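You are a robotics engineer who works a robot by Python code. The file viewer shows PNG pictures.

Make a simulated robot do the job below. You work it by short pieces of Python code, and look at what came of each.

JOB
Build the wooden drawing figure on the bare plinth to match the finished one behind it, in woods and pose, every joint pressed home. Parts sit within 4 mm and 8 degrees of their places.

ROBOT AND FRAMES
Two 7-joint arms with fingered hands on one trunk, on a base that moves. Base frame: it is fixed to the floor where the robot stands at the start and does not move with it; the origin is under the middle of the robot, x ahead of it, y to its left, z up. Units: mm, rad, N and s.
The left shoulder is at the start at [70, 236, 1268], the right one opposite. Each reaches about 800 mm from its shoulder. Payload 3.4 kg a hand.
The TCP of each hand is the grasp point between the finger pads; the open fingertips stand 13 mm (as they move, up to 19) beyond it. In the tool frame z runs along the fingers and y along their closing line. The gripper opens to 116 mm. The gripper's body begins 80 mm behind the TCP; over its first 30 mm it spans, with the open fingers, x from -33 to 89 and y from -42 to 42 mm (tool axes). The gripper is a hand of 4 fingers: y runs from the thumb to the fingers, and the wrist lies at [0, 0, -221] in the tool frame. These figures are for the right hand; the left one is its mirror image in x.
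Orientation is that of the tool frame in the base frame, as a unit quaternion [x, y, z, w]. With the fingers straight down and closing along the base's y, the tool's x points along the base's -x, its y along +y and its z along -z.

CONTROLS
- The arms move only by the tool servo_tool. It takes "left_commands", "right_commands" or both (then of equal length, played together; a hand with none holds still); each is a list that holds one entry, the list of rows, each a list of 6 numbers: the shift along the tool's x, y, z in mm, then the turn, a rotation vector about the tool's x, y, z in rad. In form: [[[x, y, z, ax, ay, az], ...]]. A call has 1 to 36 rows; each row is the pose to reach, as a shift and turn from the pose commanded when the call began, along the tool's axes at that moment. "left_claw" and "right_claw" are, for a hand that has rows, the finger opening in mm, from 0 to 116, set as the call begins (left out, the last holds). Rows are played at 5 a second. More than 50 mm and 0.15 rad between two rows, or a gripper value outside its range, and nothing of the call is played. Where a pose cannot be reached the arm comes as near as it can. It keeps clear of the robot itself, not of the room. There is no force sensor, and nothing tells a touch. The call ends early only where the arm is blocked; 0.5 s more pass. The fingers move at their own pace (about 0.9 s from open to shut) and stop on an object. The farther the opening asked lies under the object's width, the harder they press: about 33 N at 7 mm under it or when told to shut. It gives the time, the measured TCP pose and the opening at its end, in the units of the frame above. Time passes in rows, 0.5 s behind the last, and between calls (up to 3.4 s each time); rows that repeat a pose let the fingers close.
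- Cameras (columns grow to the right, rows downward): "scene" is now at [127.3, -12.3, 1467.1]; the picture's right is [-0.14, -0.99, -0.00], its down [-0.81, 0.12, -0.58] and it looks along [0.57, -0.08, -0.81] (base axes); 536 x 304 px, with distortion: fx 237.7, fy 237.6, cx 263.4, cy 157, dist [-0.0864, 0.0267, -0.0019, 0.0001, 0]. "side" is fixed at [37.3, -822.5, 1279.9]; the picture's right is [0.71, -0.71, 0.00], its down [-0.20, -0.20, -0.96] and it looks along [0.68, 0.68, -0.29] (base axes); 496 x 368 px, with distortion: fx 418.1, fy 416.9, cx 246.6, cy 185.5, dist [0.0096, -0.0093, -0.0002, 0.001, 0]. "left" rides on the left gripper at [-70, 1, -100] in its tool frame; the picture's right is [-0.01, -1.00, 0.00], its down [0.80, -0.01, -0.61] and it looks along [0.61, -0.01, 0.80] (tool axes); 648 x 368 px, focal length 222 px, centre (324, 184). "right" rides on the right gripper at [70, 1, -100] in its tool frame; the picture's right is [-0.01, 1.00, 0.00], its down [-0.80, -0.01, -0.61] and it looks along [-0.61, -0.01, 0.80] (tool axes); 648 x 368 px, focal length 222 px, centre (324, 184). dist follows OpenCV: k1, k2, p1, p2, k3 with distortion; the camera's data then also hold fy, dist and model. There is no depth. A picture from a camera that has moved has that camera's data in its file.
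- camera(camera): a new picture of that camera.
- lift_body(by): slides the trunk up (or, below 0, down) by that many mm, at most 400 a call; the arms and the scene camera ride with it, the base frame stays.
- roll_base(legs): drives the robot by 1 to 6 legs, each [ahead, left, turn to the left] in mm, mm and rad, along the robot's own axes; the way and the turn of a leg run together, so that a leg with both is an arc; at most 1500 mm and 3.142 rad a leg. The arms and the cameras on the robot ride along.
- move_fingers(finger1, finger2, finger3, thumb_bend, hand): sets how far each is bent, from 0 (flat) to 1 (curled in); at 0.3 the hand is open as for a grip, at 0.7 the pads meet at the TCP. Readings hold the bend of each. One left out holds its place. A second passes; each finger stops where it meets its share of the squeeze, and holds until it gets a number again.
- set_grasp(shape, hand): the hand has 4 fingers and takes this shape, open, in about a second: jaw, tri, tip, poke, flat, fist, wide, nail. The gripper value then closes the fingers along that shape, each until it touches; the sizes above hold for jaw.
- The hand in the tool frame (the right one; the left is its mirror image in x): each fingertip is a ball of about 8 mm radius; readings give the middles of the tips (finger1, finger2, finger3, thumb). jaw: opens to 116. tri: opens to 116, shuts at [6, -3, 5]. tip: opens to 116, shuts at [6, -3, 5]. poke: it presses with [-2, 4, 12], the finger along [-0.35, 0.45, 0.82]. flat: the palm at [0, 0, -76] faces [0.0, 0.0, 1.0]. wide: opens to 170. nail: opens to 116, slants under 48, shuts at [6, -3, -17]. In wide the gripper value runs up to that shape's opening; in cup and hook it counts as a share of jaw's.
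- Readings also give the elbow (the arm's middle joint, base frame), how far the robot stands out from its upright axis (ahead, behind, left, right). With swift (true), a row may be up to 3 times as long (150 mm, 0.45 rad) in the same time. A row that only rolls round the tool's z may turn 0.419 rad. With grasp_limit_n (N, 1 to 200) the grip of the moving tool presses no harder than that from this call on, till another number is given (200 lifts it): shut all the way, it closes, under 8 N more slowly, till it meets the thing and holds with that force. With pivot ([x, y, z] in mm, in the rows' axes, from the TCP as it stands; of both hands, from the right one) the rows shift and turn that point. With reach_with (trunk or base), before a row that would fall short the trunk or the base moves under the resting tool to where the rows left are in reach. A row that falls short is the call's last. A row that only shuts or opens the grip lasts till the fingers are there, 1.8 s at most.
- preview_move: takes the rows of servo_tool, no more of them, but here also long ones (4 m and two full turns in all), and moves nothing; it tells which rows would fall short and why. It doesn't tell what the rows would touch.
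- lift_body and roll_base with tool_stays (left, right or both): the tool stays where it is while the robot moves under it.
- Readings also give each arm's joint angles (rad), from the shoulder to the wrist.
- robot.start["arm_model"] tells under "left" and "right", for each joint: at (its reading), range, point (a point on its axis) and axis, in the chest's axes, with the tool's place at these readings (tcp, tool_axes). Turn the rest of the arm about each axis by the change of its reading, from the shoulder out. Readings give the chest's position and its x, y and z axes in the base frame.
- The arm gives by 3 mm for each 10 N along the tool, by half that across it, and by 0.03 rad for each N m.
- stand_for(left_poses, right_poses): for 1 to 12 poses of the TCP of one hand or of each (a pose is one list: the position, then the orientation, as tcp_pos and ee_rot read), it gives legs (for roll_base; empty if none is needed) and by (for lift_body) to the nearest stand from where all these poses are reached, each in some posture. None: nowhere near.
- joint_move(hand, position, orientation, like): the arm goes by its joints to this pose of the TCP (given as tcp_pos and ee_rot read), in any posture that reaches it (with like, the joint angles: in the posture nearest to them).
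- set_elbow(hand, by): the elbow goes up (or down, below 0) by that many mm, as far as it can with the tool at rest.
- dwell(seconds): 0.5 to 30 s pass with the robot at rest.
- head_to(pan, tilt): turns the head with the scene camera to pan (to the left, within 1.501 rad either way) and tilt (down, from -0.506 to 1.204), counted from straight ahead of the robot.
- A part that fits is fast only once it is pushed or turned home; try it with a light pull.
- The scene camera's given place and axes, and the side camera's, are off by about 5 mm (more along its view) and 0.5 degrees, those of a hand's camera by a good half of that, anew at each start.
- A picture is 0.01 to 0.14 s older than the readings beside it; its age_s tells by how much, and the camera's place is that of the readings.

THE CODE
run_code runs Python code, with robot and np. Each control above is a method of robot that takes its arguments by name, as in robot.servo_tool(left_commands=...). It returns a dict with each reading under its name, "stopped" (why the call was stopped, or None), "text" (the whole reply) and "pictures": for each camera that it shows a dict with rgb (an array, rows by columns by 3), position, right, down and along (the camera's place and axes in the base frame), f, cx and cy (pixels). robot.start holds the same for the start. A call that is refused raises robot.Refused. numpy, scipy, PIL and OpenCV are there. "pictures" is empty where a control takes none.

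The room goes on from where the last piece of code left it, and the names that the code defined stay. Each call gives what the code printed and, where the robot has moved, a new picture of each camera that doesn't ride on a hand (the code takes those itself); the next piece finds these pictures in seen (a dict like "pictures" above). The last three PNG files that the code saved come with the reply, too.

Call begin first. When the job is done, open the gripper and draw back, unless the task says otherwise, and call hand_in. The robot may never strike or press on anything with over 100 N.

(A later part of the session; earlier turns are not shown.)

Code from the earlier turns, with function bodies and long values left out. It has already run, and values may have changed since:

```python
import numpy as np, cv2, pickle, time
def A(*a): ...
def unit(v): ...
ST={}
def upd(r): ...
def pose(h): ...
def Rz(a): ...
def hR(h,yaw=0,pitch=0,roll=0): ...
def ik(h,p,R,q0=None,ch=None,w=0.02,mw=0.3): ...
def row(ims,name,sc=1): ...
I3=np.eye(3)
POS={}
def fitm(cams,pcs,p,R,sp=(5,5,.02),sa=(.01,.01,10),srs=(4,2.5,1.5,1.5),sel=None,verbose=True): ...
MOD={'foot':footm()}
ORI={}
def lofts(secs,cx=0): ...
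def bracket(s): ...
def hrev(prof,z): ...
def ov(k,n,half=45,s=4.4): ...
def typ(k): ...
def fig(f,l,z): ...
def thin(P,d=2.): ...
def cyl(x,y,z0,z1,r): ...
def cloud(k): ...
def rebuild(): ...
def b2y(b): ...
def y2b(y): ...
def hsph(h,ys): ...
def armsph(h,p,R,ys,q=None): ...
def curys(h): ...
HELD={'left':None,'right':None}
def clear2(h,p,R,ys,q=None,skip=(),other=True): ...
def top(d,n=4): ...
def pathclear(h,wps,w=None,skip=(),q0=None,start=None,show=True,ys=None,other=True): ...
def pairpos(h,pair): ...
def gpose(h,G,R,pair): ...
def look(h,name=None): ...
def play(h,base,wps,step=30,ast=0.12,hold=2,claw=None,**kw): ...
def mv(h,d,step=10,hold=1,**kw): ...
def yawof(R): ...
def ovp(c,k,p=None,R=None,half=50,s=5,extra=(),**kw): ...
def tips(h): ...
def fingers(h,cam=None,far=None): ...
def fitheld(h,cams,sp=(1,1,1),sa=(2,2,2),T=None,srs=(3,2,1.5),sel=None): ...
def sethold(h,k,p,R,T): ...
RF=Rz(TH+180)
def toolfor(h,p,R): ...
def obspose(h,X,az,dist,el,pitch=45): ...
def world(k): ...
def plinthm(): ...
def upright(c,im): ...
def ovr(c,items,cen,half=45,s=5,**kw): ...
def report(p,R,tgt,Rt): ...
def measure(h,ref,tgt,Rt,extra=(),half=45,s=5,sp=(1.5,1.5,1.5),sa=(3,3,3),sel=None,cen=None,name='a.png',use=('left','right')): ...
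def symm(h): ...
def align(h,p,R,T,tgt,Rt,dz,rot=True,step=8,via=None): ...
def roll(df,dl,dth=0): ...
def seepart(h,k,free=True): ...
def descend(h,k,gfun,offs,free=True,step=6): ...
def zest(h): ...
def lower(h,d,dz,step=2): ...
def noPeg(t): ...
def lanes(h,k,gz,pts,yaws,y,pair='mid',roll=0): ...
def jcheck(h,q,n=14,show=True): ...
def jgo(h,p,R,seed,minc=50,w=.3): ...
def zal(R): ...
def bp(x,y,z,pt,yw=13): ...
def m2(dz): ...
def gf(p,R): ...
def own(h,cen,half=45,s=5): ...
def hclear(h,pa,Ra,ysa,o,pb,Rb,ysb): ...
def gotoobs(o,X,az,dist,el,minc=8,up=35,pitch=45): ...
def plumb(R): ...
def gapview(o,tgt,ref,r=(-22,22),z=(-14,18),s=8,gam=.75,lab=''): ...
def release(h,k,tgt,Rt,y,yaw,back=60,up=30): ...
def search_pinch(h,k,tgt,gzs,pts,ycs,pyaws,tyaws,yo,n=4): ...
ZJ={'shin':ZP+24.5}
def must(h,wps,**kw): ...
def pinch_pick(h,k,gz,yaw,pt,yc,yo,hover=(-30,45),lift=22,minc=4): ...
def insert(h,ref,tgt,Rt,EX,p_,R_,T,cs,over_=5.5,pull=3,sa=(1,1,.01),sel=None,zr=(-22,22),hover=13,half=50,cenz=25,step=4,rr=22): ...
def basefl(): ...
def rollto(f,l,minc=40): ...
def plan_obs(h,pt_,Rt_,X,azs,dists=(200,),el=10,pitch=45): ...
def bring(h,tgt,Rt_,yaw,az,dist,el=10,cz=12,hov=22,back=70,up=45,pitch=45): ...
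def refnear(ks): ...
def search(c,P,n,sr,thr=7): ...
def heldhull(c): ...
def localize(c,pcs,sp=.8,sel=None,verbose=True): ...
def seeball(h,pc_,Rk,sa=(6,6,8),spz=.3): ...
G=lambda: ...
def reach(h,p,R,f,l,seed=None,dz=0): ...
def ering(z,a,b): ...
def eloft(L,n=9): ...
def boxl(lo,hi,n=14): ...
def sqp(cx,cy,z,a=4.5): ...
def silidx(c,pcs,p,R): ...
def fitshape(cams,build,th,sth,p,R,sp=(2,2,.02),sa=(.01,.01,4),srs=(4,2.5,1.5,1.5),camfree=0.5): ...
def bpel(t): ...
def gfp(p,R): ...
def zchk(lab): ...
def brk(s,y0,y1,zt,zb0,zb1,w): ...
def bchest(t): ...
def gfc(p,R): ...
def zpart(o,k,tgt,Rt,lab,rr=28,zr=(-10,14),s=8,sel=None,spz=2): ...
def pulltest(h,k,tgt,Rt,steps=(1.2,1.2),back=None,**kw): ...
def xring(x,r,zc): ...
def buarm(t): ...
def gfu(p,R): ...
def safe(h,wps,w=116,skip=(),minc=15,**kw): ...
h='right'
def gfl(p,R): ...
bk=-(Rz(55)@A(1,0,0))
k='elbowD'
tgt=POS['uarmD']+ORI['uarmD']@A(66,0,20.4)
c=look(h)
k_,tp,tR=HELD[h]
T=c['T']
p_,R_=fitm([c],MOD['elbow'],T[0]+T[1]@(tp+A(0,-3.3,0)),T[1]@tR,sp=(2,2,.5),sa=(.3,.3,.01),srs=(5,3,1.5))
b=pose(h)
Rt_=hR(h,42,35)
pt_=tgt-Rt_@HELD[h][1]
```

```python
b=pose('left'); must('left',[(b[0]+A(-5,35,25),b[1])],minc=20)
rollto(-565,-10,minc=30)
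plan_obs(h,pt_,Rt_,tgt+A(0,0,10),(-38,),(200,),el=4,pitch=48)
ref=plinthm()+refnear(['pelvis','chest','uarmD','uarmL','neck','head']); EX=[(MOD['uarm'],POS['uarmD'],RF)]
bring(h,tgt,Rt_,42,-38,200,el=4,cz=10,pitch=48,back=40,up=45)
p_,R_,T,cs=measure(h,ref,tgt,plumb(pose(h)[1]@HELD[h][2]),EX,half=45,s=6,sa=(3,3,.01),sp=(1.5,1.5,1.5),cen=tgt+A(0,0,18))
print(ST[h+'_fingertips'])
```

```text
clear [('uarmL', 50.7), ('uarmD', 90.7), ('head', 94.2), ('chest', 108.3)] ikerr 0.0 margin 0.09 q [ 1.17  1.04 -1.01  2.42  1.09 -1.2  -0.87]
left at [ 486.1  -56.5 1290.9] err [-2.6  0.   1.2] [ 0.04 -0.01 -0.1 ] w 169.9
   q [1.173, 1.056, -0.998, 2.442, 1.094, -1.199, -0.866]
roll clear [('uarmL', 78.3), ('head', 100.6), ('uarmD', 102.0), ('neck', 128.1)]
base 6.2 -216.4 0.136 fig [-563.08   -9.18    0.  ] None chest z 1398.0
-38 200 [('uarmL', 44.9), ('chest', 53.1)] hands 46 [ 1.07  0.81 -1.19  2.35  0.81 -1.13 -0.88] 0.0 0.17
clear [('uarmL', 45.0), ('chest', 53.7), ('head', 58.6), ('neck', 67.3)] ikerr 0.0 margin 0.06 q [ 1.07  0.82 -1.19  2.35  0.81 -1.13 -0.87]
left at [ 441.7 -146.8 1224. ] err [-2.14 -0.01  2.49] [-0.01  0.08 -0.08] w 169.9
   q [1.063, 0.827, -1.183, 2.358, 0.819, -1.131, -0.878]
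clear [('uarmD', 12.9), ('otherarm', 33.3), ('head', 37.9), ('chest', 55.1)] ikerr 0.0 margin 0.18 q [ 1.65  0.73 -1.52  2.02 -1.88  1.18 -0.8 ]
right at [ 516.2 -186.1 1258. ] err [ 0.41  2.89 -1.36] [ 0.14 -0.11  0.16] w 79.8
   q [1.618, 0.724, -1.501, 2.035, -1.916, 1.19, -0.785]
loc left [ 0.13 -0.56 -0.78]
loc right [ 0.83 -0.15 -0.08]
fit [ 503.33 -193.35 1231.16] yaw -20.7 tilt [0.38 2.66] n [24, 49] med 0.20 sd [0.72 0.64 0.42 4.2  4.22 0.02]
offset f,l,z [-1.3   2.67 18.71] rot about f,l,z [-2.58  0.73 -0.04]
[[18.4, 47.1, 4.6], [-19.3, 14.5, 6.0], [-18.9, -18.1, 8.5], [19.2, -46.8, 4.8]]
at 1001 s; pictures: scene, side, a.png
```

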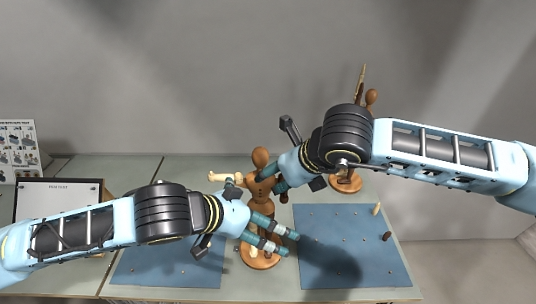

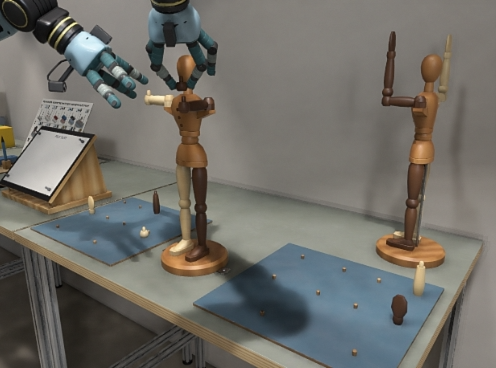

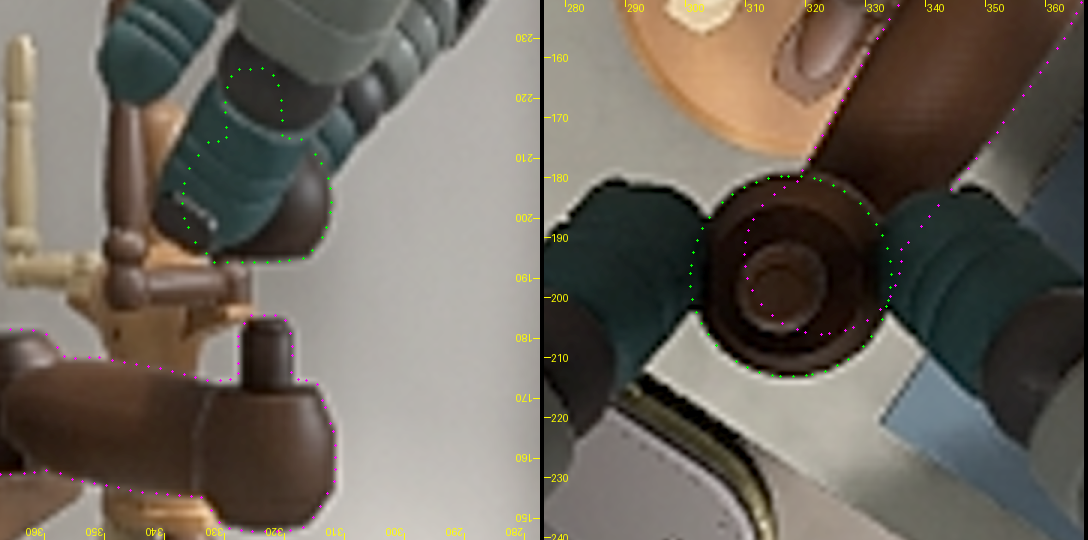

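```python
ctr=p_+R_@A(0,0,8.5); R_=zal(np.c_[[1,0,0],[0,1,0],unit(A(0,np.sin(np.radians(3.3)),1))])@plumb(R_); p_=ctr-R_@A(0,0,8.5)
p_,R_,T,cs=insert(h,ref,tgt,None,EX,p_,R_,T,cs,over_=2.2,pull=0,sa=(.5,.5,.01),half=45,cenz=10,zr=(-24,30))
print(ST[h+'_fingertips'])
```

```text
in hand [-26.66  -2.26  14.34]
right at [ 516.5 -190.9 1254. ] err [-0.03 -0.93  1.1 ] [-0.13 -0.08 -0.25] w 79.8
loc left [ 1.11 -0.72 -0.01]
loc right [ 0.48  0.47 -0.64]
fit [ 504.26 -197.06 1226.71] yaw -20.9 tilt [-0.15  0.1 ] n [21, 39] med 0.18 sd [0.24 0.26 0.32 0.99 0.98 0.02]
offset f,l,z [-0.87 -1.13 14.26] rot about f,l,z [-0.12 -0.14  0.06]
right at [ 517.5 -189.  1252.9] err [ 0.96  0.87 -0.14] [-0.07  0.16  0.07] w 79.8
loc left [ 1.24 -0.76  0.02]
loc right [-0.17 -0.1  -0.16]
fit [ 506.   -195.29 1224.83] yaw -20.8 tilt [0.01 0.16] n [22, 47] med 0.19 sd [0.24 0.25 0.29 0.96 0.98 0.02]
offset f,l,z [ 1.1   0.39 12.38] rot about f,l,z [-0.16  0.03 -0.02]
right at [ 516.1 -190.7 1245.5] err [-0.36 -1.17  0.48] [ 0.04 -0.1  -0.02] w 79.8
loc left [ 0.33 -0.34 -1.12]
loc right [-0.17  0.14 -0.24]
fit [ 504.43 -196.49 1217.73] yaw -20.8 tilt [-0.04  0.14] n [21, 46] med 0.23 sd [0.24 0.24 0.41 0.99 0.98 0.02]
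offset f,l,z [-0.63 -0.59  5.28] rot about f,l,z [-0.15 -0.02 -0.01]
right at [ 517.6 -190.6 1238. ] err [ 1.5   0.1  -0.02] [ 0.03  0.02 -0.1 ] w 79.8
loc left [ 0.27 -0.4  -1.1 ]
loc right [ 0.24 -0.21 -1.17]
fit [ 504.58 -196.2  1211.59] yaw -20.9 tilt [0.1  0.32] n [23, 41] med 0.19 sd [0.25 0.25 0.47 0.95 0.96 0.02]
offset f,l,z [-0.44 -0.32 -0.86] rot about f,l,z [-0.3   0.14  0.02]
PRESSED [-0.44 -0.32 -0.86] [ 517.04 -190.54 1238.82]
right at [ 517.5 -190.3 1238.5] err [-0.1  0.3 -1.7] [0. 0. 0.] w 79.8
[[18.4, 47.1, 4.6], [-18.9, 13.3, 5.0], [-19.5, -18.7, 8.2], [19.2, -46.8, 4.8]]
at 1007 s; pictures: scene, side, a.png, b.png
```

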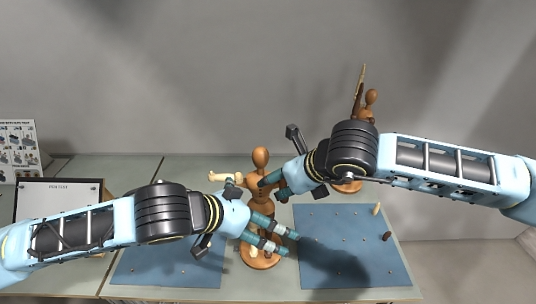

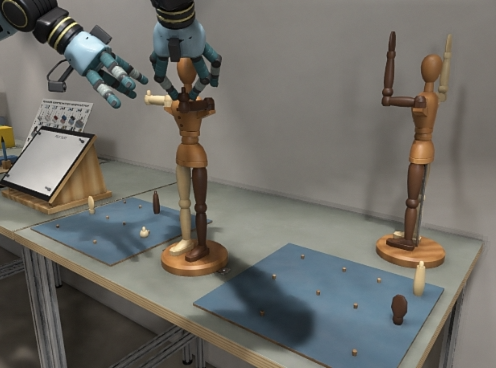

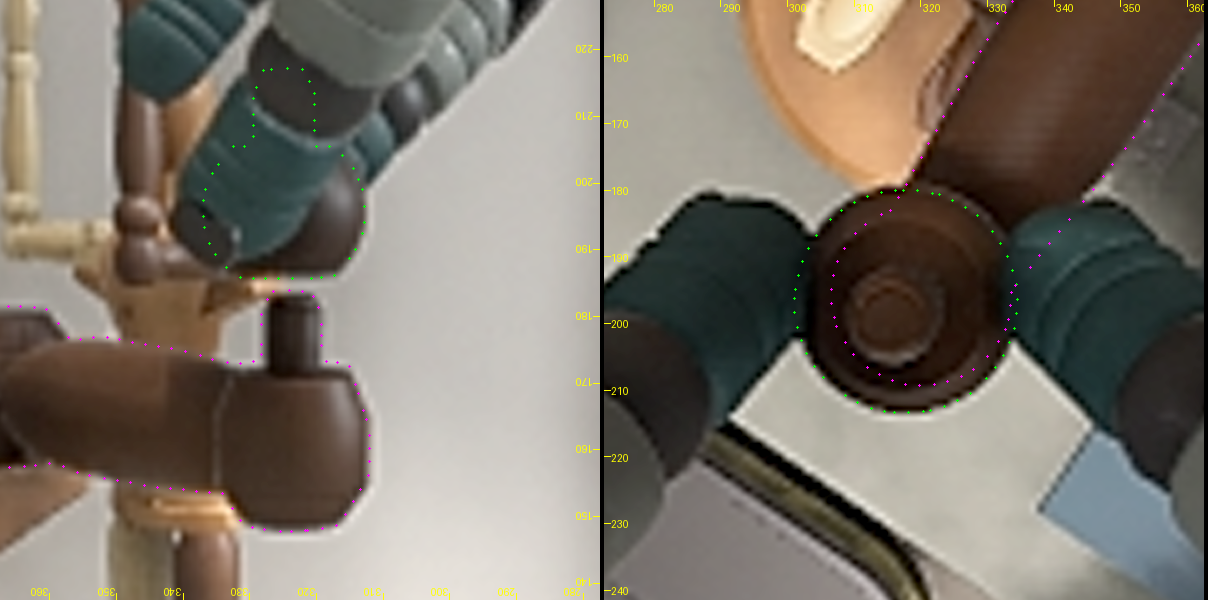

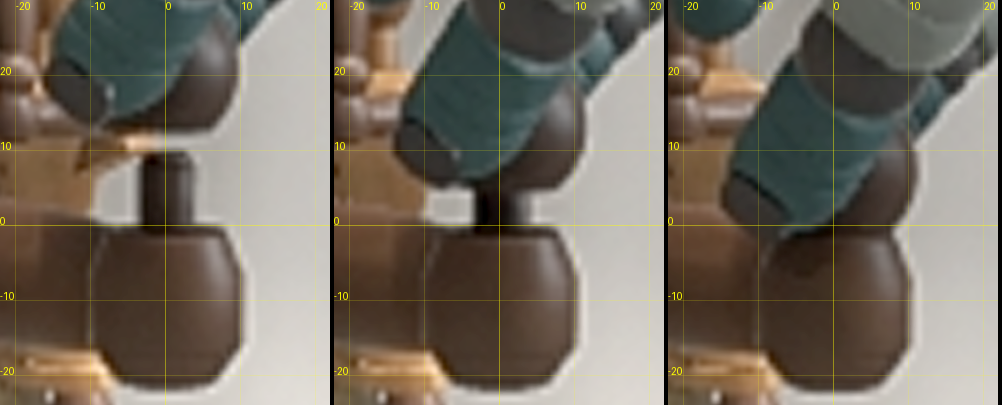

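```python
ims=[zpart('left',k,tgt,I3,'now',rr=22,zr=(-24,30),s=7)]
mv(h,(0,0,-2.7),step=1.3); ims.append(zpart('left',k,tgt,I3,'-2.7',rr=22,zr=(-24,30),s=7)); print(ST[h+'_fingertips'])
mv(h,(0,0,2.7),step=1.3); ims.append(zpart('left',k,tgt,I3,'0',rr=22,zr=(-24,30),s=7)); print(ST[h+'_fingertips'])
mv(h,(0,0,-1.2),step=1.3)
row(ims,'b.png')
```

```text
now [-0.18 -0.14 -0.89]
right at [ 517.3 -190.4 1237.8] err [-0.2 -0.1  2. ] [0. 0. 0.] w 79.8
-2.7 [-0.29 -0.25 -0.87]
[[18.4, 47.1, 4.6], [-18.9, 13.3, 5.0], [-19.5, -18.7, 8.2], [19.2, -46.8, 4.8]]
right at [ 517.6 -190.4 1238.4] err [ 0.3  0.  -2.1] [-0.04  0.1   0.02] w 79.8
0 [-0.21 -0.19 -0.85]
[[18.4, 47.1, 4.6], [-18.9, 13.3, 5.0], [-19.5, -18.7, 8.2], [19.2, -46.8, 4.8]]
right at [ 517.5 -190.1 1238.1] err [-0.1  0.3  0.9] [0. 0. 0.] w 79.8
at 1009 s; pictures: scene, side, b.png
```

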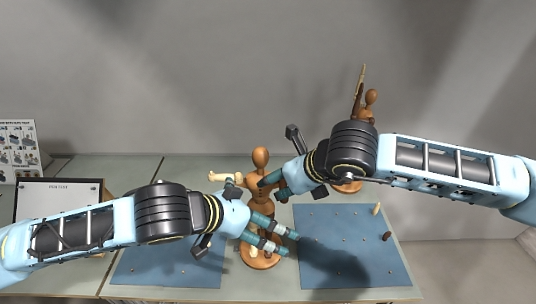

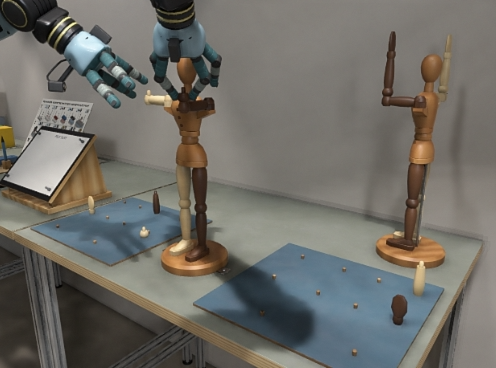

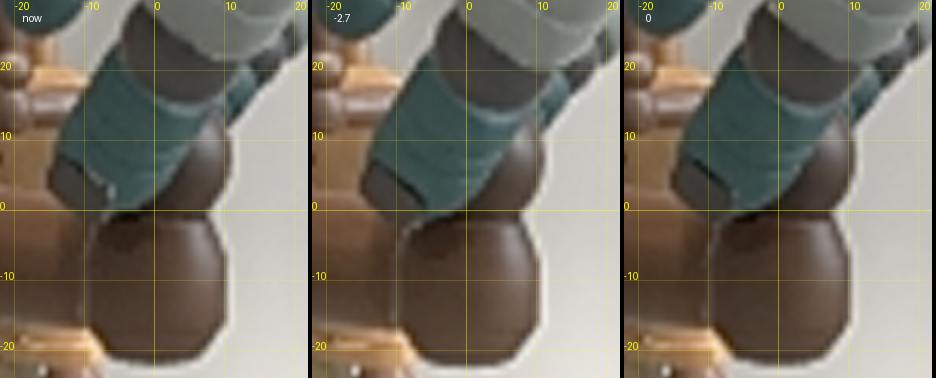

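```python
tgt[2]=ZJ['elbow']=1211.8
fingers(h,far=y2b(28)); HELD[h]=None; POS[k],ORI[k]=tgt.copy(),I3.copy(); rebuild()
b=pose(h); bk=-(Rz(42)@A(1,0,0)); must(h,[(b[0]+bk*12+A(0,0,22),b[1]),(b[0]+bk*50+A(0,-10,55),b[1]),(A(480,-340,1300),hR(h,55,45))],minc=4,step=20)
c=localize(look('left'),ref); 
p,R=fitm([c],MOD['uarm'],POS['uarmD'],RF,sp=(.5,.5,1),sa=(.3,2,.3)); report(p,R,POS['uarmD'],RF)
p,R=fitm([c],MOD['elbow'],POS[k],I3,sp=(.5,.5,1),sa=(1,1,.01)); report(p,R,POS[k],I3)
row([ovr(c,[(MOD['elbow'],p,R),(MOD['uarm'],POS['uarmD'],RF)],tgt+RF@A(-15,0,0),half=(70,45),s=7)],'a.png')
b=pose('left'); bk=-(Rz(-38)@A(1,0,0)); must('left',[(b[0]+bk*35+A(0,0,20),b[1]),(A(400,-60,1320),b[1]),(A(440,110,1330),hR('left',-45,47,180))],minc=25)
upd(robot.set_grasp(shape='jaw',hand='left'))
must('left',[(A(440,120,1300),hR('left',-45,45,90))],minc=20,ast=.14)
must('left',[(A(450,130,1250),hR('left',-45,35,0))],minc=20,ast=.14,hold=1)
must('right',[(A(480,-350,1300),hR('right',55,45,90))],minc=20,ast=.14)
must('right',[(A(480,-350,1300),hR('right',55,47,180))],minc=20,ast=.14,hold=1)
upd(robot.set_grasp(shape='wide',hand='right'))
```

```text
tips [[18.4, 47.1, 4.6], [-18.4, 28.1, 4.4], [-19.4, -29.6, 5.8], [19.2, -46.8, 4.8]] bend [0.43, 0.56, 0.56, 0.42] w 79.8 None
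clear [('elbowD', 9.2), ('uarmD', 17.0), ('otherarm', 36.6), ('head', 41.7)] ikerr 0.0 margin 0.19 q [ 1.57  1.49 -1.37  2.31 -1.45  0.93 -1.56]
right at [ 479.8 -338.8 1298.8] err [-0.2  1.2 -1.2] [ 0.32 -0.04  0.03] w 79.8
   q [1.524, 1.482, -1.321, 2.321, -1.459, 0.93, -1.538]
loc left [ 0.77 -0.14 -0.27]
fit [ 570.35 -187.33 1191.76] yaw -172.4 tilt [ 0.13 -0.01] n [101] med 0.25 sd [0.8  0.55 0.36 0.58 0.43 0.45]
offset f,l,z [-0.07 -0.27 -0.29] rot about f,l,z [ 0.03  0.13 -0.  ]
fit [ 504.84 -195.94 1211.58] yaw 0.0 tilt [ 0.22 -0.09] n [54] med 0.26 sd [0.79 0.66 0.36 1.57 1.73 0.02]
offset f,l,z [-0.15 -0.1  -0.22] rot about f,l,z [ 0.12  0.21 -0.  ]
clear [('uarmL', 59.2), ('chest', 69.0), ('head', 69.6), ('neck', 81.0)] ikerr 1.1 margin 0.00 q [ 1.1   1.55 -0.85  2.04  2.03 -1.06 -2.05]
left hand would fall short: row 2 (row 2: joint 4 at its end (1 is at the shoulder); short by 56.0 mm and 0.0 rad; another posture of the arm reaches the last pose; with reach_with the robot looks for a place from which the rows are in reach)
Traceback (most recent call last):
  File "code210", line 8, in <module>
    b=pose('left'); bk=-(Rz(-38)@A(1,0,0)); must('left',[(b[0]+bk*35+A(0,0,20),b[1]),(A(400,-60,1320),b[1]),(A(440,110,1330),hR('left',-45,47,180))],minc=25)
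                                            ~~~~^^^^^^^^^^^^^^^^^^^^^^^^^^^^^^^^^^^^^^^^^^^^^^^^^^^^^^^^^^^^^^^^^^^^^^^^^^^^^^^^^^^^^^^^^^^^^^^^^^^^^^^^^^^^^
  File "code86", line 3, in must
    if not safe(h,wps,**kw): raise RuntimeError('step refused or short')
                             ^^^^^^^^^^^^^^^^^^^^^^^^^^^^^^^^^^^^^^^^^^^
RuntimeError: step refused or short
at 1014 s; pictures: scene, side, a.png
```

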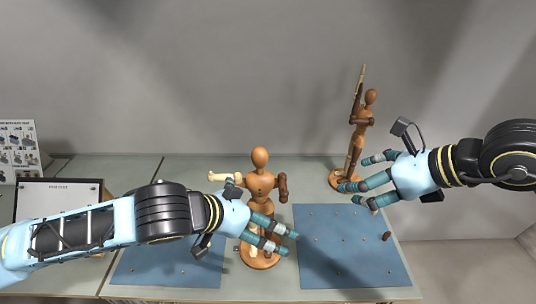

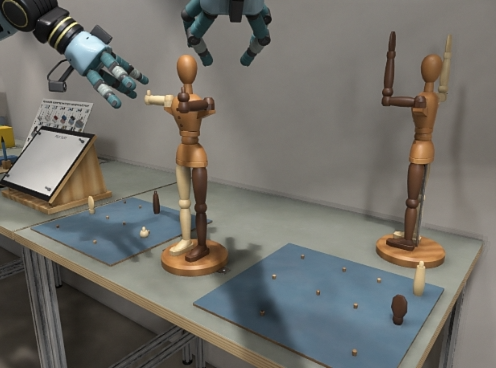

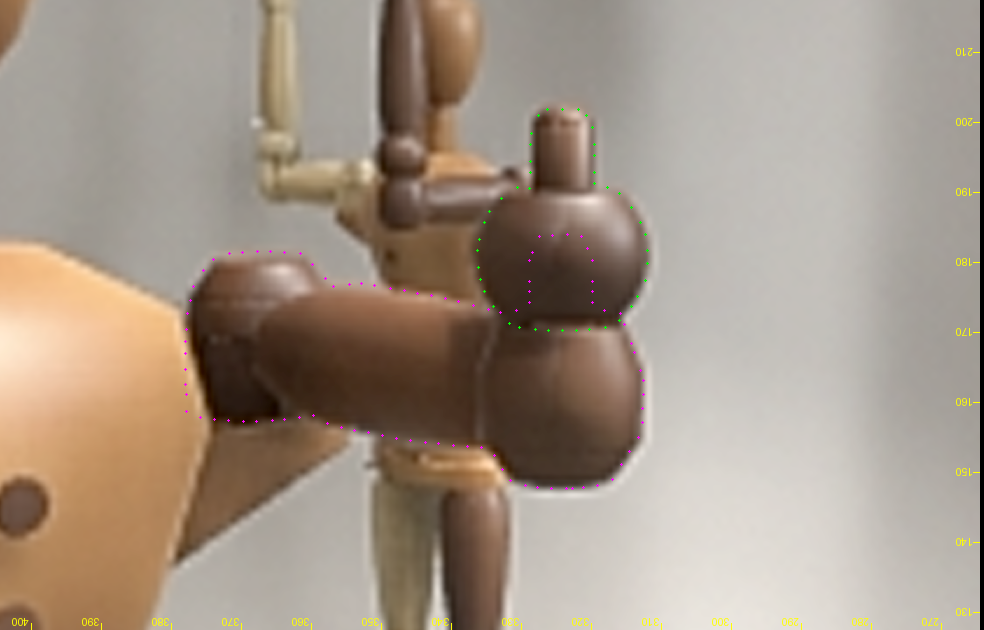

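```python
b=pose('left'); must('left',[(b[0]+A(-8,8,50),b[1]),(A(452,-90,1345),b[1]),(A(480,110,1345),hR('left',-45,47,180))],minc=25)
upd(robot.set_grasp(shape='jaw',hand='left'))
must('left',[(A(480,130,1320),hR('left',-45,45,90))],minc=20,ast=.14)
must('left',[(A(480,140,1280),hR('left',-45,35,0))],minc=20,ast=.14,hold=1)
must('right',[(A(490,-350,1300),hR('right',55,45,90))],minc=20,ast=.14)
must('right',[(A(490,-350,1300),hR('right',55,47,180))],minc=20,ast=.14,hold=1)
upd(robot.set_grasp(shape='wide',hand='right'))
h='left';k='elbowL'; tgt=fig(0,121.1,ZJ['elbow'])
for f,l,dz in((-563,-9,-120),(-510,60,-100)):
  for pt in (35,45):
    for yw in (-70,-50,-30):
        p,R=gpose(h,POS[k]+A(0,0,11),hR(h,yw,pt),'far'); q,e,mg=reach(h,p,R,f,l,dz=dz)
        print(f,l,pt,yw,top(clear2(h,p,R,(46,27),None,skip=[k],other=False),2),q,'%.1f %.2f'%(e,mg))
```

```text
clear [('uarmL', 56.8), ('head', 60.2), ('chest', 65.5), ('neck', 73.5)] ikerr 0.0 margin 0.13 q [ 1.1   1.34 -0.74  1.88  1.9  -1.19 -1.99]
left at [ 478.5  107.6 1346.2] err [-1.5 -2.4  1.2] [-0.33 -0.17  0.16] w 169.9
   q [1.065, 1.339, -0.703, 1.897, 1.901, -1.194, -1.977]
clear [('uarmL', 165.6), ('head', 200.7), ('chest', 216.2), ('neck', 229.8)] ikerr 0.0 margin 0.62 q [ 1.08  1.37 -0.8   1.85  1.92 -1.18 -0.5 ]
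left at [ 481.   130.6 1318.6] err [ 1.   0.6 -1.4] [ 0.37 -0.03 -0.24] w 115.7
   q [1.051, 1.367, -0.763, 1.843, 1.915, -1.187, -0.508]
clear [('uarmL', 141.7), ('chest', 196.4), ('head', 212.6), ('neck', 231.5)] ikerr 0.0 margin 0.65 q [ 1.13  1.29 -0.88  1.8   1.78 -1.3   1.12]
left at [ 478.2  140.5 1280.4] err [-1.8  0.5  0.4] [-0.23  0.07  0.03] w 115.7
   q [1.093, 1.299, -0.836, 1.808, 1.784, -1.312, 1.11]
clear [('elbowD', 124.4), ('uarmD', 134.6), ('head', 165.0), ('chest', 179.1)] ikerr 0.0 margin 0.20 q [ 1.53  1.49 -1.34  2.26 -1.42  0.93 -0.05]
right at [ 490.6 -350.5 1299.1] err [ 0.6 -0.5 -0.9] [-0.07 -0.1   0.32] w 79.8
   q [1.48, 1.487, -1.283, 2.267, -1.415, 0.941, -0.051]
clear [('elbowD', 136.1), ('uarmD', 144.8), ('head', 178.3), ('chest', 181.9)] ikerr 0.0 margin 0.24 q [ 1.48  1.51 -1.3   2.28 -1.41  0.88  1.5 ]
right at [ 490.7 -350.3 1299.5] err [ 0.7 -0.3 -0.5] [-0.14  0.38 -0.21] w 79.8
   q [1.433, 1.511, -1.25, 2.285, -1.415, 0.899, 1.518]
-563 -9 35 -70 [('mpegs', -4.4), ('table', 2.7)] [ 0.88  0.62 -1.06  1.04  1.65 -1.08  0.34] 0.0 0.93
-563 -9 35 -50 [('mpegs', -5.8), ('table', 2.7)] [ 0.82  0.74 -1.11  1.3   1.47 -0.84  0.86] 0.0 1.14
-563 -9 35 -30 [('mpegs', 1.3), ('table', 2.7)] [ 0.74  0.77 -1.08  1.47  1.07 -0.77  1.5 ] 0.0 1.04
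-563 -9 45 -70 [('mpegs', -4.4), ('table', 2.7)] [ 0.8   0.61 -0.94  0.97  1.8  -1.09  0.13] 0.0 0.92
-563 -9 45 -50 [('mpegs', -5.8), ('table', 2.7)] [ 0.7   0.78 -1.    1.3   1.66 -0.73  0.63] 0.0 1.18
-563 -9 45 -30 [('mpegs', 1.2), ('table', 2.7)] [ 0.6   0.82 -0.99  1.52  1.08 -0.57  1.42] 0.0 0.99
-510 60 35 -70 [('mpegs', -4.4), ('table', 2.7)] [ 0.79  0.67 -1.16  1.35  1.51 -0.92  0.61] 0.0 1.07
-510 60 35 -50 [('mpegs', -5.8), ('table', 2.7)] [ 0.72  0.73 -1.17  1.53  1.19 -0.77  1.19] 0.0 0.98
-510 60 35 -30 [('mpegs', 1.3), ('table', 2.7)] [ 0.58  0.7  -1.04  1.66  0.73 -0.84  1.77] 0.0 0.86
-510 60 45 -70 [('mpegs', -4.4), ('table', 2.7)] [ 0.68  0.68 -1.03  1.31  1.7  -0.88  0.37] 0.0 1.08
-510 60 45 -50 [('mpegs', -5.8), ('table', 2.7)] [ 0.63  0.79 -1.12  1.55  1.36 -0.57  0.99] 0.0 0.97
-510 60 45 -30 [('mpegs', 1.2), ('table', 2.7)] [ 0.36  0.7  -0.86  1.7   0.65 -0.66  1.68] 0.0 0.81
at 1031 s; pictures: scene, side
```

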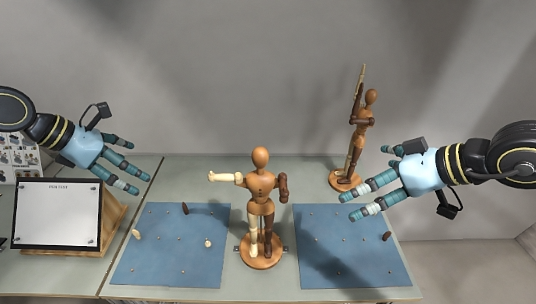

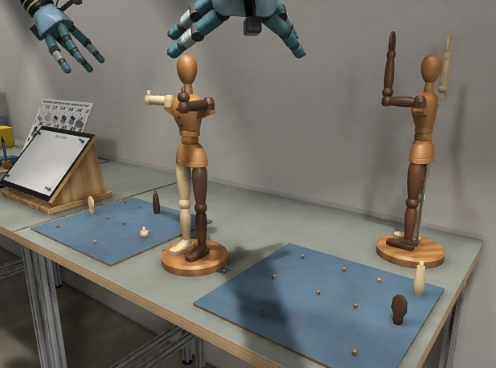

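```python
must('left',[(A(470,170,1280),pose('left')[1])],minc=20)
print(top(clear2('right',pose('right')[0]-A(0,0,100),pose('right')[1],curys('right'))),top(clear2('left',pose('left')[0]-A(0,0,100),pose('left')[1],curys('left'))))
upd(robot.lift_body(by=-100)); print(ST['chest position'])
for pt in (42,):
    for yw in (-100,-20,-10,0,10,20):
        p,R=gpose(h,POS[k]+A(0,0,11),hR(h,yw,pt),'far'); q,e,mg=ik(h,p,R,A(ST[h+'_joint angles']),w=.05)
        print(pt,yw,top(clear2(h,p,R,(46,27),q,skip=[k]),3),q,'%.1f %.2f'%(e,mg))
```

```text
clear [('uarmL', 151.1), ('chest', 206.5), ('head', 226.0), ('neck', 242.5)] ikerr 0.0 margin 0.69 q [ 1.07  1.35 -0.83  1.76  1.83 -1.32  1.02]
left at [ 470.2  169.9 1280.5] err [ 0.2 -0.1  0.5] [-0.04 -0.1   0.01] w 115.7
   q [1.066, 1.358, -0.819, 1.77, 1.841, -1.318, 1.018]
[('elbowD', 113.4), ('uarmD', 115.2), ('chest', 170.1), ('head', 195.1)] [('uarmL', 147.4), ('chest', 203.1), ('easel', 216.7), ('pelvis', 247.0)]
[9.9, -215.0, 1302.8]
42 -100 [('table', 2.7), ('mpegs', 6.6), ('plinth', 72.7)] [ 1.08  0.23 -1.06  0.2   1.77 -1.47 -0.53] 21.2 0.17
42 -20 [('table', 2.7), ('mpegs', 5.2), ('plinth', 54.8)] [ 0.5   0.72 -0.87  1.52  0.74 -0.67  1.73] 0.0 0.99
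42 -10 [('table', 2.7), ('mpegs', 9.1), ('plinth', 57.3)] [ 0.43  0.65 -0.8   1.57  0.48 -0.77  2.  ] 0.0 0.95
42 0 [('table', 2.7), ('mpegs', 13.0), ('plinth', 61.9)] [ 0.42  0.61 -0.8   1.58  0.27 -0.87  2.26] 0.0 0.74
42 10 [('table', 2.7), ('mpegs', 16.7), ('plinth', 57.0)] [ 0.46  0.58 -0.88  1.58  0.14 -0.99  2.52] 0.0 0.48
42 20 [('table', 2.7), ('mpegs', 20.2), ('plinth', 51.2)] [ 0.39  0.43 -0.74  1.55 -0.03 -1.12  2.57] 0.0 0.43
at 1034 s; pictures: scene, side
```

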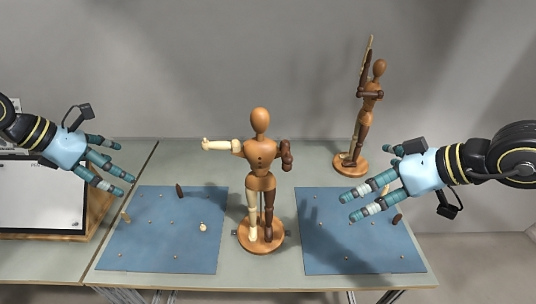

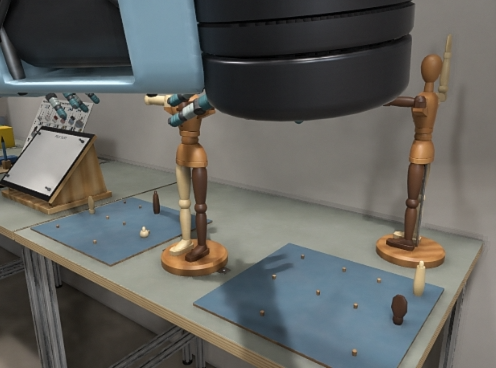

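```python
must(h,[(A(490,120,1030),hR(h,-5,45))],minc=25)
pinch_pick(h,k,11.2,-5,45,46,27,hover=(-25,45),lift=25,minc=2)
```

```text
clear [('uarmL', 128.1), ('elbowL', 139.7), ('thighL', 147.0), ('table', 148.9)] ikerr 0.0 margin 0.38 q [ 0.71  1.31 -1.04  2.14  0.68 -0.81  2.41]
left at [ 486.9  120.8 1031.2] err [-3.1  0.8  1.2] [0.06 0.03 0.06] w 115.7
   q [0.703, 1.337, -1.037, 2.154, 0.679, -0.792, 2.412]
tips [[-19.6, 47.7, 4.3], [18.6, 30.6, 5.1], [19.0, -29.9, 5.7], [-17.9, -47.1, 4.0]] bend [0.43, 0.55, 0.55, 0.44] w 79.9 None
clear [('elbowL', 38.7), ('table', 47.9), ('mpegs', 55.0), ('plinth', 86.2)] ikerr 0.0 margin 0.39 q [ 0.64  0.91 -1.13  1.83  0.35 -0.81  2.5 ]
left at [537.  52. 927.] err [ 4.47 -1.71 -1.99] [ 0.21  0.02 -0.  ] w 80.0
   q [0.641, 0.901, -1.136, 1.815, 0.347, -0.799, 2.499]
clear [('table', 2.9), ('elbowL', 11.2), ('mpegs', 12.8), ('plinth', 58.9)] ikerr 0.0 margin 0.51 q [ 0.64  0.78 -1.16  1.59  0.31 -0.69  2.48]
fit [547.94  53.66 856.1 ] yaw 0.0 tilt [-0. -0.] n [51] med 0.25 sd [0.23 0.22 0.04 0.02 0.02 0.02]
left at [549.   53.7 900.3] err [-0.37  0.17  0.56] [ 0.21  0.02 -0.  ] w 80.0
fit [548.36  52.97 856.1 ] yaw -0.0 tilt [ 0. -0.] n [61] med 0.29 sd [0.19 0.21 0.04 0.02 0.02 0.02]
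left at [558.5  53.4 884.9] err [-0.01  1.32  0.91] [0.06 0.03 0.06] w 80.0
fit [547.6   52.81 856.1 ] yaw -0.0 tilt [0. 0.] n [68] med 0.52 sd [0.3  0.28 0.04 0.02 0.02 0.02]
grasp error (tool axes) [-0.37  1.16 -0.65] world [-0.1   1.17  0.72]
in hand [26.78 -1.14 13.69]
tips [[-18.5, 47.2, 5.2], [18.6, 16.1, 6.3], [19.1, -16.5, 5.3], [-17.9, -47.1, 4.0]] bend [0.43, 0.64, 0.64, 0.44] w 80.0 None
left at [556.9  52.7 908.8] err [-1.5 -0.4 -0.8] [-0.48 -0.19 -0.07] w 80.0
[[-18.5, 47.2, 5.2], [18.6, 16.1, 6.3], [18.4, -15.3, 4.8], [-17.9, -47.1, 4.0]]
at 1046 s; pictures: scene, side, a.png
```

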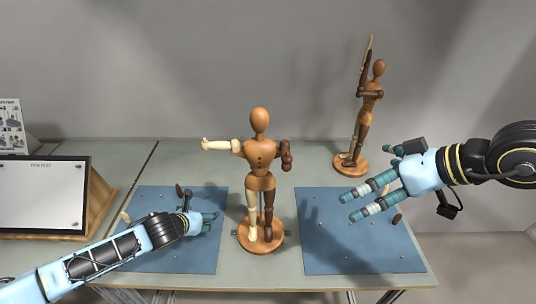

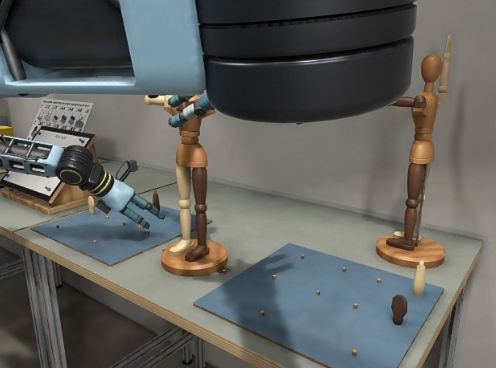

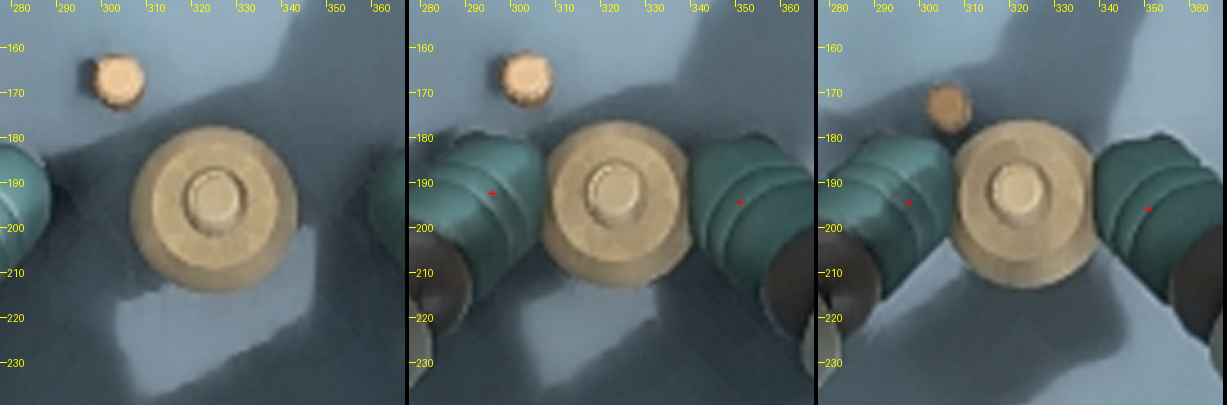

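```python
c=look(h); p_,R_,T=fitheld(h,[c],sp=(2,2,.5),sa=(.3,.3,.01),srs=(5,3,1.5)); sethold(h,k,p_,R_,T)
b=pose(h); must(h,[(b[0]+A(-30,30,90),b[1]),(A(490,140,1200),hR(h,-55,45))],minc=15,hold=1)
upd(robot.lift_body(by=90)); print(ST['chest position'])
must('right',[(A(430,-330,1330),hR('right',50,47,180))],minc=20) if False else None
for yw in (-50,-65):
  Rt_=hR(h,yw,45); pt_=tgt-Rt_@HELD[h][1]; print(yw,top(clear2(h,pt_,Rt_,curys(h),other=False)),reach(h,pt_,Rt_,-563,60))
  for az in (15,25,35):
    for dist in (205,230):
        p,R=obspose('right',tgt+A(0,0,10),az,dist,4,48); q,e,mg=reach('right',p,R,-563,60,seed=(1.1,.7,-1.3,2.3,-2.5,1.3,2.5))
        print('  ',az,dist,top(clear2('right',p,R,(94,94),None,other=False),2),round(hclear(h,pt_,Rt_,curys(h),'right',p,R,(94,94))),q,'%.1f %.2f'%(e,mg))
```

```text
fit [548.22  54.3  881.86] yaw -0.0 tilt [-0.02  0.45] n [48] med 0.42 sd [0.32 0.38 0.94 0.6  0.6  0.02]
in hand [25.95  0.19 12.59]
clear [('mpegs', 32.0), ('table', 40.5), ('plinth', 83.3), ('kneeL', 90.0)] ikerr 0.0 margin 0.50 q [ 1.09  1.27 -0.82  1.66  1.99 -1.29  0.8 ]
left at [ 490.4  140.7 1200.6] err [0.4 0.7 0.6] [-0.22 -0.03 -0.28] w 79.4
   q [1.094, 1.276, -0.831, 1.658, 2.005, -1.288, 0.789]
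[9.2, -215.5, 1392.4]
-50 [('uarmL', 1.3), ('chest', 46.6), ('head', 52.5), ('neck', 62.4)] (array([ 1.21,  0.73, -1.1 ,  1.73,  1.41, -1.05,  1.46]), np.float64(0.002112244825955708), 0.7794584096714328)
   15 205 [('head', 45.4), ('chest', 48.7)] 30 [ 1.19  0.23 -1.34  2.   -2.72  1.75  2.94] 0.0 0.07
   15 230 [('elbowD', 58.9), ('uarmD', 65.7)] 51 [ 1.17  0.23 -1.35  2.08 -2.73  1.82  2.97] 0.0 0.03
   25 205 [('head', 25.4), ('neck', 32.9)] 39 [ 1.15  0.38 -1.29  2.1  -2.67  1.58  2.77] 0.0 0.19
   25 230 [('elbowD', 36.9), ('uarmD', 39.1)] 58 [ 1.13  0.4  -1.3   2.19 -2.68  1.64  2.8 ] 0.0 0.18
   35 205 [('head', 5.8), ('neck', 12.0)] 45 [ 1.19  0.54 -1.3   2.14 -2.54  1.37  2.62] 0.0 0.33
   35 230 [('elbowD', 13.8), ('uarmD', 17.0)] 64 [ 1.14  0.58 -1.27  2.25 -2.56  1.42  2.63] 0.0 0.27
-65 [('uarmL', 1.4), ('chest', 53.4), ('head', 64.1), ('neck', 74.3)] (array([ 1.25,  0.69, -1.12,  1.56,  1.69, -1.11,  1.04]), np.float64(0.0010214114802174338), 0.895831857360202)
   15 205 [('head', 45.4), ('chest', 48.7)] 42 [ 1.19  0.23 -1.34  2.   -2.72  1.75  2.94] 0.0 0.07
   15 230 [('elbowD', 58.9), ('uarmD', 65.7)] 61 [ 1.17  0.23 -1.35  2.08 -2.73  1.82  2.97] 0.0 0.03
   25 205 [('head', 25.4), ('neck', 32.9)] 48 [ 1.15  0.38 -1.29  2.1  -2.67  1.58  2.77] 0.0 0.19
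   25 230 [('elbowD', 36.9), ('uarmD', 39.1)] 66 [ 1.13  0.4  -1.3   2.19 -2.68  1.64  2.8 ] 0.0 0.18
   35 205 [('head', 5.8), ('neck', 12.0)] 47 [ 1.19  0.54 -1.3   2.14 -2.54  1.37  2.62] 0.0 0.33
   35 230 [('elbowD', 13.8), ('uarmD', 17.0)] 66 [ 1.14  0.58 -1.27  2.25 -2.56  1.42  2.63] 0.0 0.27
at 1050 s; pictures: scene, side
```

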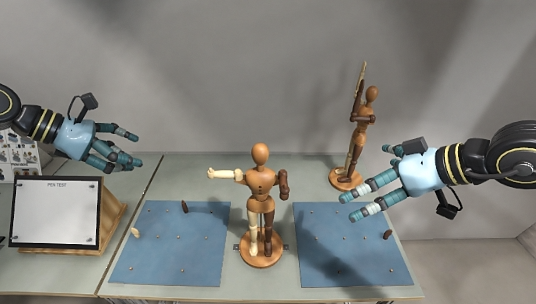

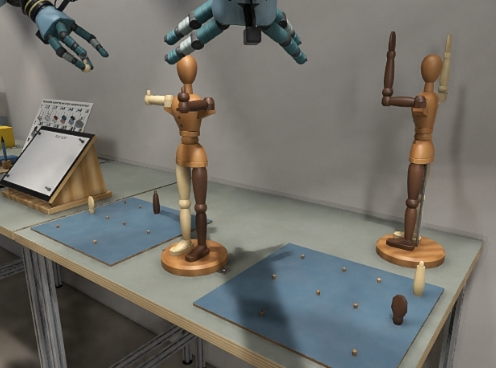

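```python
must('right',[(A(480,-330,1385),pose('right')[1])],minc=20)
rollto(-563,60,minc=40)
p,R=obspose('right',tgt+A(0,0,10),22,218,4,48)
must('right',[(A(470,-160,1385),hR('right',35,48,180)),(p+A(-5,0,150),R),(p,R)],minc=25,hold=2)
Rt_=hR(h,-65,45)
ref=plinthm()+refnear(['pelvis','chest','uarmD','uarmL','neck','head']); EX=[(MOD['uarm'],POS['uarmL'],ORI['uarmL'])]
bring(h,tgt,Rt_,-65,None,200,back=50,up=45)
p_,R_,T,cs=measure(h,ref,tgt,plumb(pose(h)[1]@HELD[h][2]),EX,half=45,s=6,sa=(1.5,1.5,.01),sp=(1.5,1.5,1.5),cen=tgt+A(0,0,18))
print(ST[h+'_fingertips'])
```

```text
clear [('elbowD', 148.0), ('uarmD', 157.9), ('head', 196.0), ('chest', 213.1)] ikerr 0.0 margin 0.25 q [ 1.64  1.36 -1.13  2.19 -1.3   1.16  1.65]
right at [ 480.7 -330.1 1389.1] err [ 0.7 -0.1  4.1] [ 0.02  0.06 -0.14] w 169.5
   q [1.62, 1.351, -1.089, 2.196, -1.306, 1.175, 1.669]
roll clear [('uarmL', 151.9), ('elbowD', 185.5), ('head', 197.7), ('uarmD', 198.6)]
base -4.8 -146.4 0.13 fig [-564.67   61.66    0.  ] None chest z 1393.3
clear [('head', 39.7), ('elbowD', 40.1), ('uarmD', 42.1), ('chest', 47.8)] ikerr 0.0 margin 0.08 q [ 1.18  0.34 -1.34  2.12 -2.68  1.66  2.86]
right at [ 460.5  -48.4 1223.5] err [2.47 1.02 1.39] [ 0.05  0.05 -0.02] w 169.5
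   q [1.396, 0.374, -1.496, 2.124, -2.539, 1.567, 3.016]
clear [('uarmL', 12.4), ('otherarm', 43.4), ('head', 61.7), ('chest', 64.0)] ikerr 0.0 margin 0.74 q [ 1.29  0.68 -1.1   1.57  1.7  -1.15  1.08]
left at [ 551.2  -23.2 1261.1] err [ 0.42 -2.14  0.04] [ 0.08  0.16 -0.12] w 79.4
   q [1.276, 0.695, -1.082, 1.592, 1.689, -1.157, 1.089]
loc left [ 0.24 -0.73 -1.39]
loc right [ 0.55  0.28 -0.61]
fit [ 546.71  -13.29 1235.65] yaw -60.2 tilt [0.54 0.49] n [43, 14] med 0.12 sd [0.45 0.42 0.67 2.77 2.88 0.02]
offset f,l,z [-0.37 -0.84 23.85] rot about f,l,z [-0.42  0.6  -0.03]
[[-18.5, 47.2, 5.2], [18.6, 16.1, 6.3], [18.4, -15.3, 4.8], [-17.9, -47.1, 4.0]]
at 1060 s; pictures: scene, side, a.png
```

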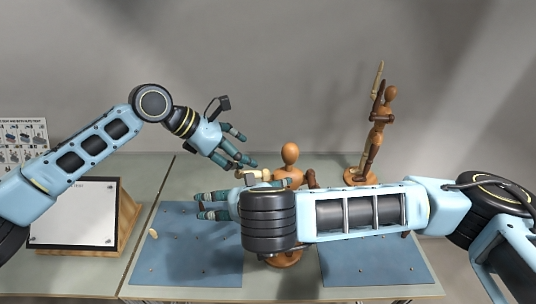

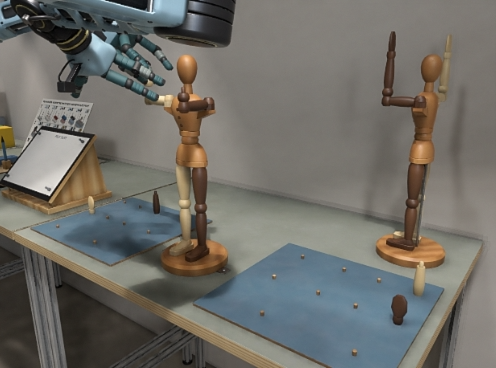

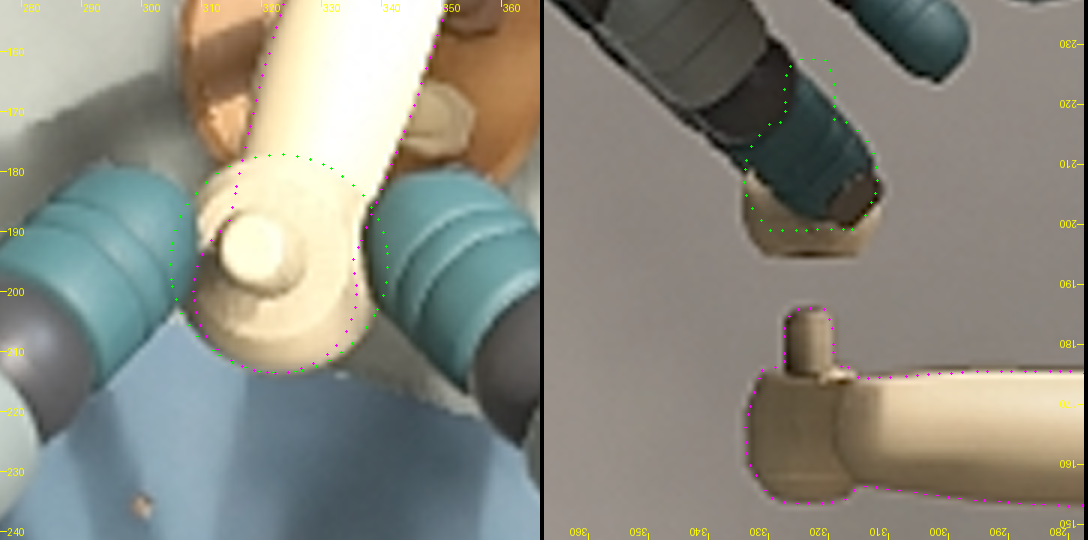

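```python
lf=Rz(-65+90)@A(1,0,0)
R0=zal(np.c_[[1,0,0],[0,1,0],unit(lf*np.sin(np.radians(6))+A(0,0,1))])@plumb(R_)
ctr=p_+R_@A(0,0,8.5)-A(0,0,4.2)
p_,R_=fitm(cs,MOD['elbow'],ctr-R0@A(0,0,8.5),R0,sp=(1,1,1.5),sa=(.3,.3,.01),srs=(3,2,1.5)); report(p_,R_,tgt,plumb(R_))
sethold(h,k,p_,R_,T)
align(h,p_,R_,T,tgt,plumb(R_),11.5,step=6)
cs=[localize(look(x),ref) for x in('left','right')]
p_,R_,T=fitheld(h,cs,sp=(1,1,2),sa=(.5,.5,.01),srs=(4,2,1.5)); d,a=report(p_,R_,tgt,plumb(R_))
ims=[ovr(c,[(MOD['elbow'],p_,R_)]+EX,tgt+A(0,0,12),half=40,s=4.5) for c in cs]
if np.hypot(d[0],d[1])<3 and 8<d[2]<14:
    sethold(h,k,p_,R_,T); lower(h,d,d[2]-4,step=3)
    cs=[localize(look(x),ref) for x in('left','right')]
    p_,R_,T=fitheld(h,cs,sp=(1,1,2),sa=(.5,.5,.01),srs=(4,2,1.5)); d,a=report(p_,R_,tgt,plumb(R_))
    ims+=[ovr(c,[(MOD['elbow'],p_,R_)]+EX,tgt+A(0,0,12),half=40,s=4.5) for c in cs]
row(ims,'a.png'); print(ST[h+'_fingertips'])
```

```text
fit [ 546.15  -13.58 1231.55] yaw -60.2 tilt [5.42 2.51] n [47, 29] med 0.41 sd [0.27 0.19 0.33 0.6  0.6  0.02]
offset f,l,z [-0.95 -1.05 19.75] rot about f,l,z [-1.77  5.71 -0.  ]
in hand [28.83 -0.32 15.24]
left at [ 548.1  -23.5 1251.9] err [-0.3  -1.08 -2.4 ] [-0.24 -0.13  0.03] w 79.4
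loc left [ 0.04 -0.48 -1.58]
loc right [ 0.61  0.21 -0.57]
fit [ 547.43  -13.31 1222.7 ] yaw -60.1 tilt [-0.1   0.25] n [42, 29] med 0.33 sd [0.25 0.27 0.33 0.95 0.99 0.02]
offset f,l,z [ 0.35 -0.95 10.9 ] rot about f,l,z [-0.26 -0.07 -0.  ]
in hand [28.76 -0.15 15.47]
left at [ 547.8  -21.9 1244.2] err [ 0.17  0.7  -0.8 ] [ 0.05 -0.04  0.13] w 79.4
loc left [-0.22 -0.63 -2.61]
loc right [ 0.71  0.26 -0.65]
fit [ 547.46  -11.29 1215.8 ] yaw -60.1 tilt [-0.14  0.32] n [39, 27] med 0.22 sd [0.29 0.24 0.32 0.95 0.99 0.02]
offset f,l,z [0.65 1.05 4.  ] rot about f,l,z [-0.33 -0.09 -0.  ]
[[-18.5, 47.2, 5.2], [18.6, 16.1, 6.3], [18.4, -15.3, 4.8], [-17.9, -47.1, 4.0]]
at 1063 s; pictures: scene, side, a.png
```

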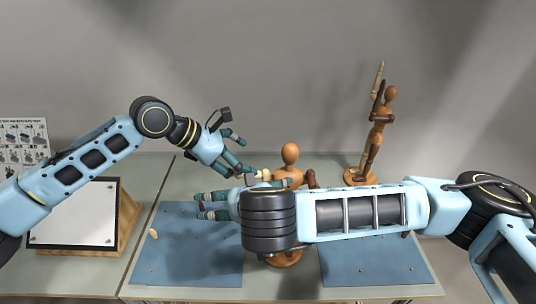

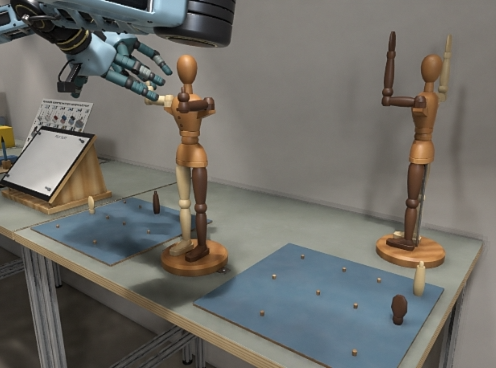

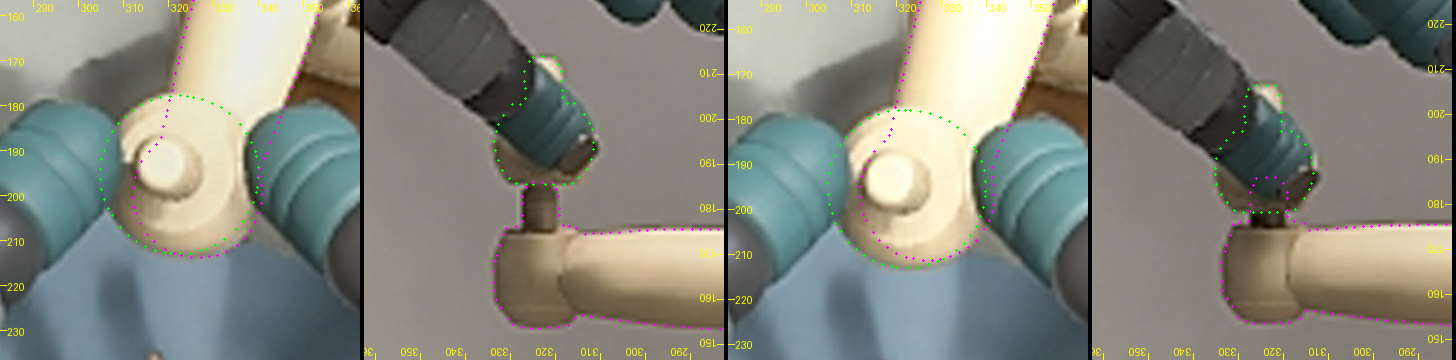

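```python
lower(h,d*.5,4+2.5,step=1.5)
kw=dict(rr=22,zr=(-24,30),s=6)
ims=[zpart('right',k,tgt,I3,'pressed',**kw)]; print(ST[h+'_fingertips'])
mv(h,(0,0,2.2),step=1.2); ims.append(zpart('right',k,tgt,I3,'-0.3',**kw))
mv(h,(0,0,1.3),step=1.3); ims.append(zpart('right',k,tgt,I3,'+1',**kw)); print(ST[h+'_fingertips'])
mv(h,(0,0,-1.5),step=1.5); ims.append(own(h,pairpos(h,'far'),35,4.6))
row(ims,'b.png')
```

```text
left at [ 549.   -22.  1240.6] err [1.45 0.46 2.9 ] [ 0.   -0.17 -0.22] w 79.4
pressed [-0.12  0.18 -0.21]
[[-18.5, 47.2, 5.2], [18.6, 16.1, 6.3], [19.1, -13.7, 6.4], [-17.9, -47.1, 4.0]]
left at [ 548.5  -23.  1241.5] err [-0.5 -1.  -1.3] [0.13 0.09 0.17] w 79.4
-0.3 [-0.03  0.14  0.07]
left at [ 547.6  -22.2 1242.3] err [-0.9  0.8 -0.5] [-0.09  0.06 -0.04] w 79.4
+1 [-0.06  0.25  0.25]
[[-18.5, 47.2, 5.2], [18.4, 15.8, 7.1], [19.1, -13.7, 6.4], [-17.9, -47.1, 4.0]]
left at [ 547.6  -22.2 1242.2] err [0.  0.  1.4] [0. 0. 0.] w 79.4
at 1067 s; pictures: scene, side, b.png
```

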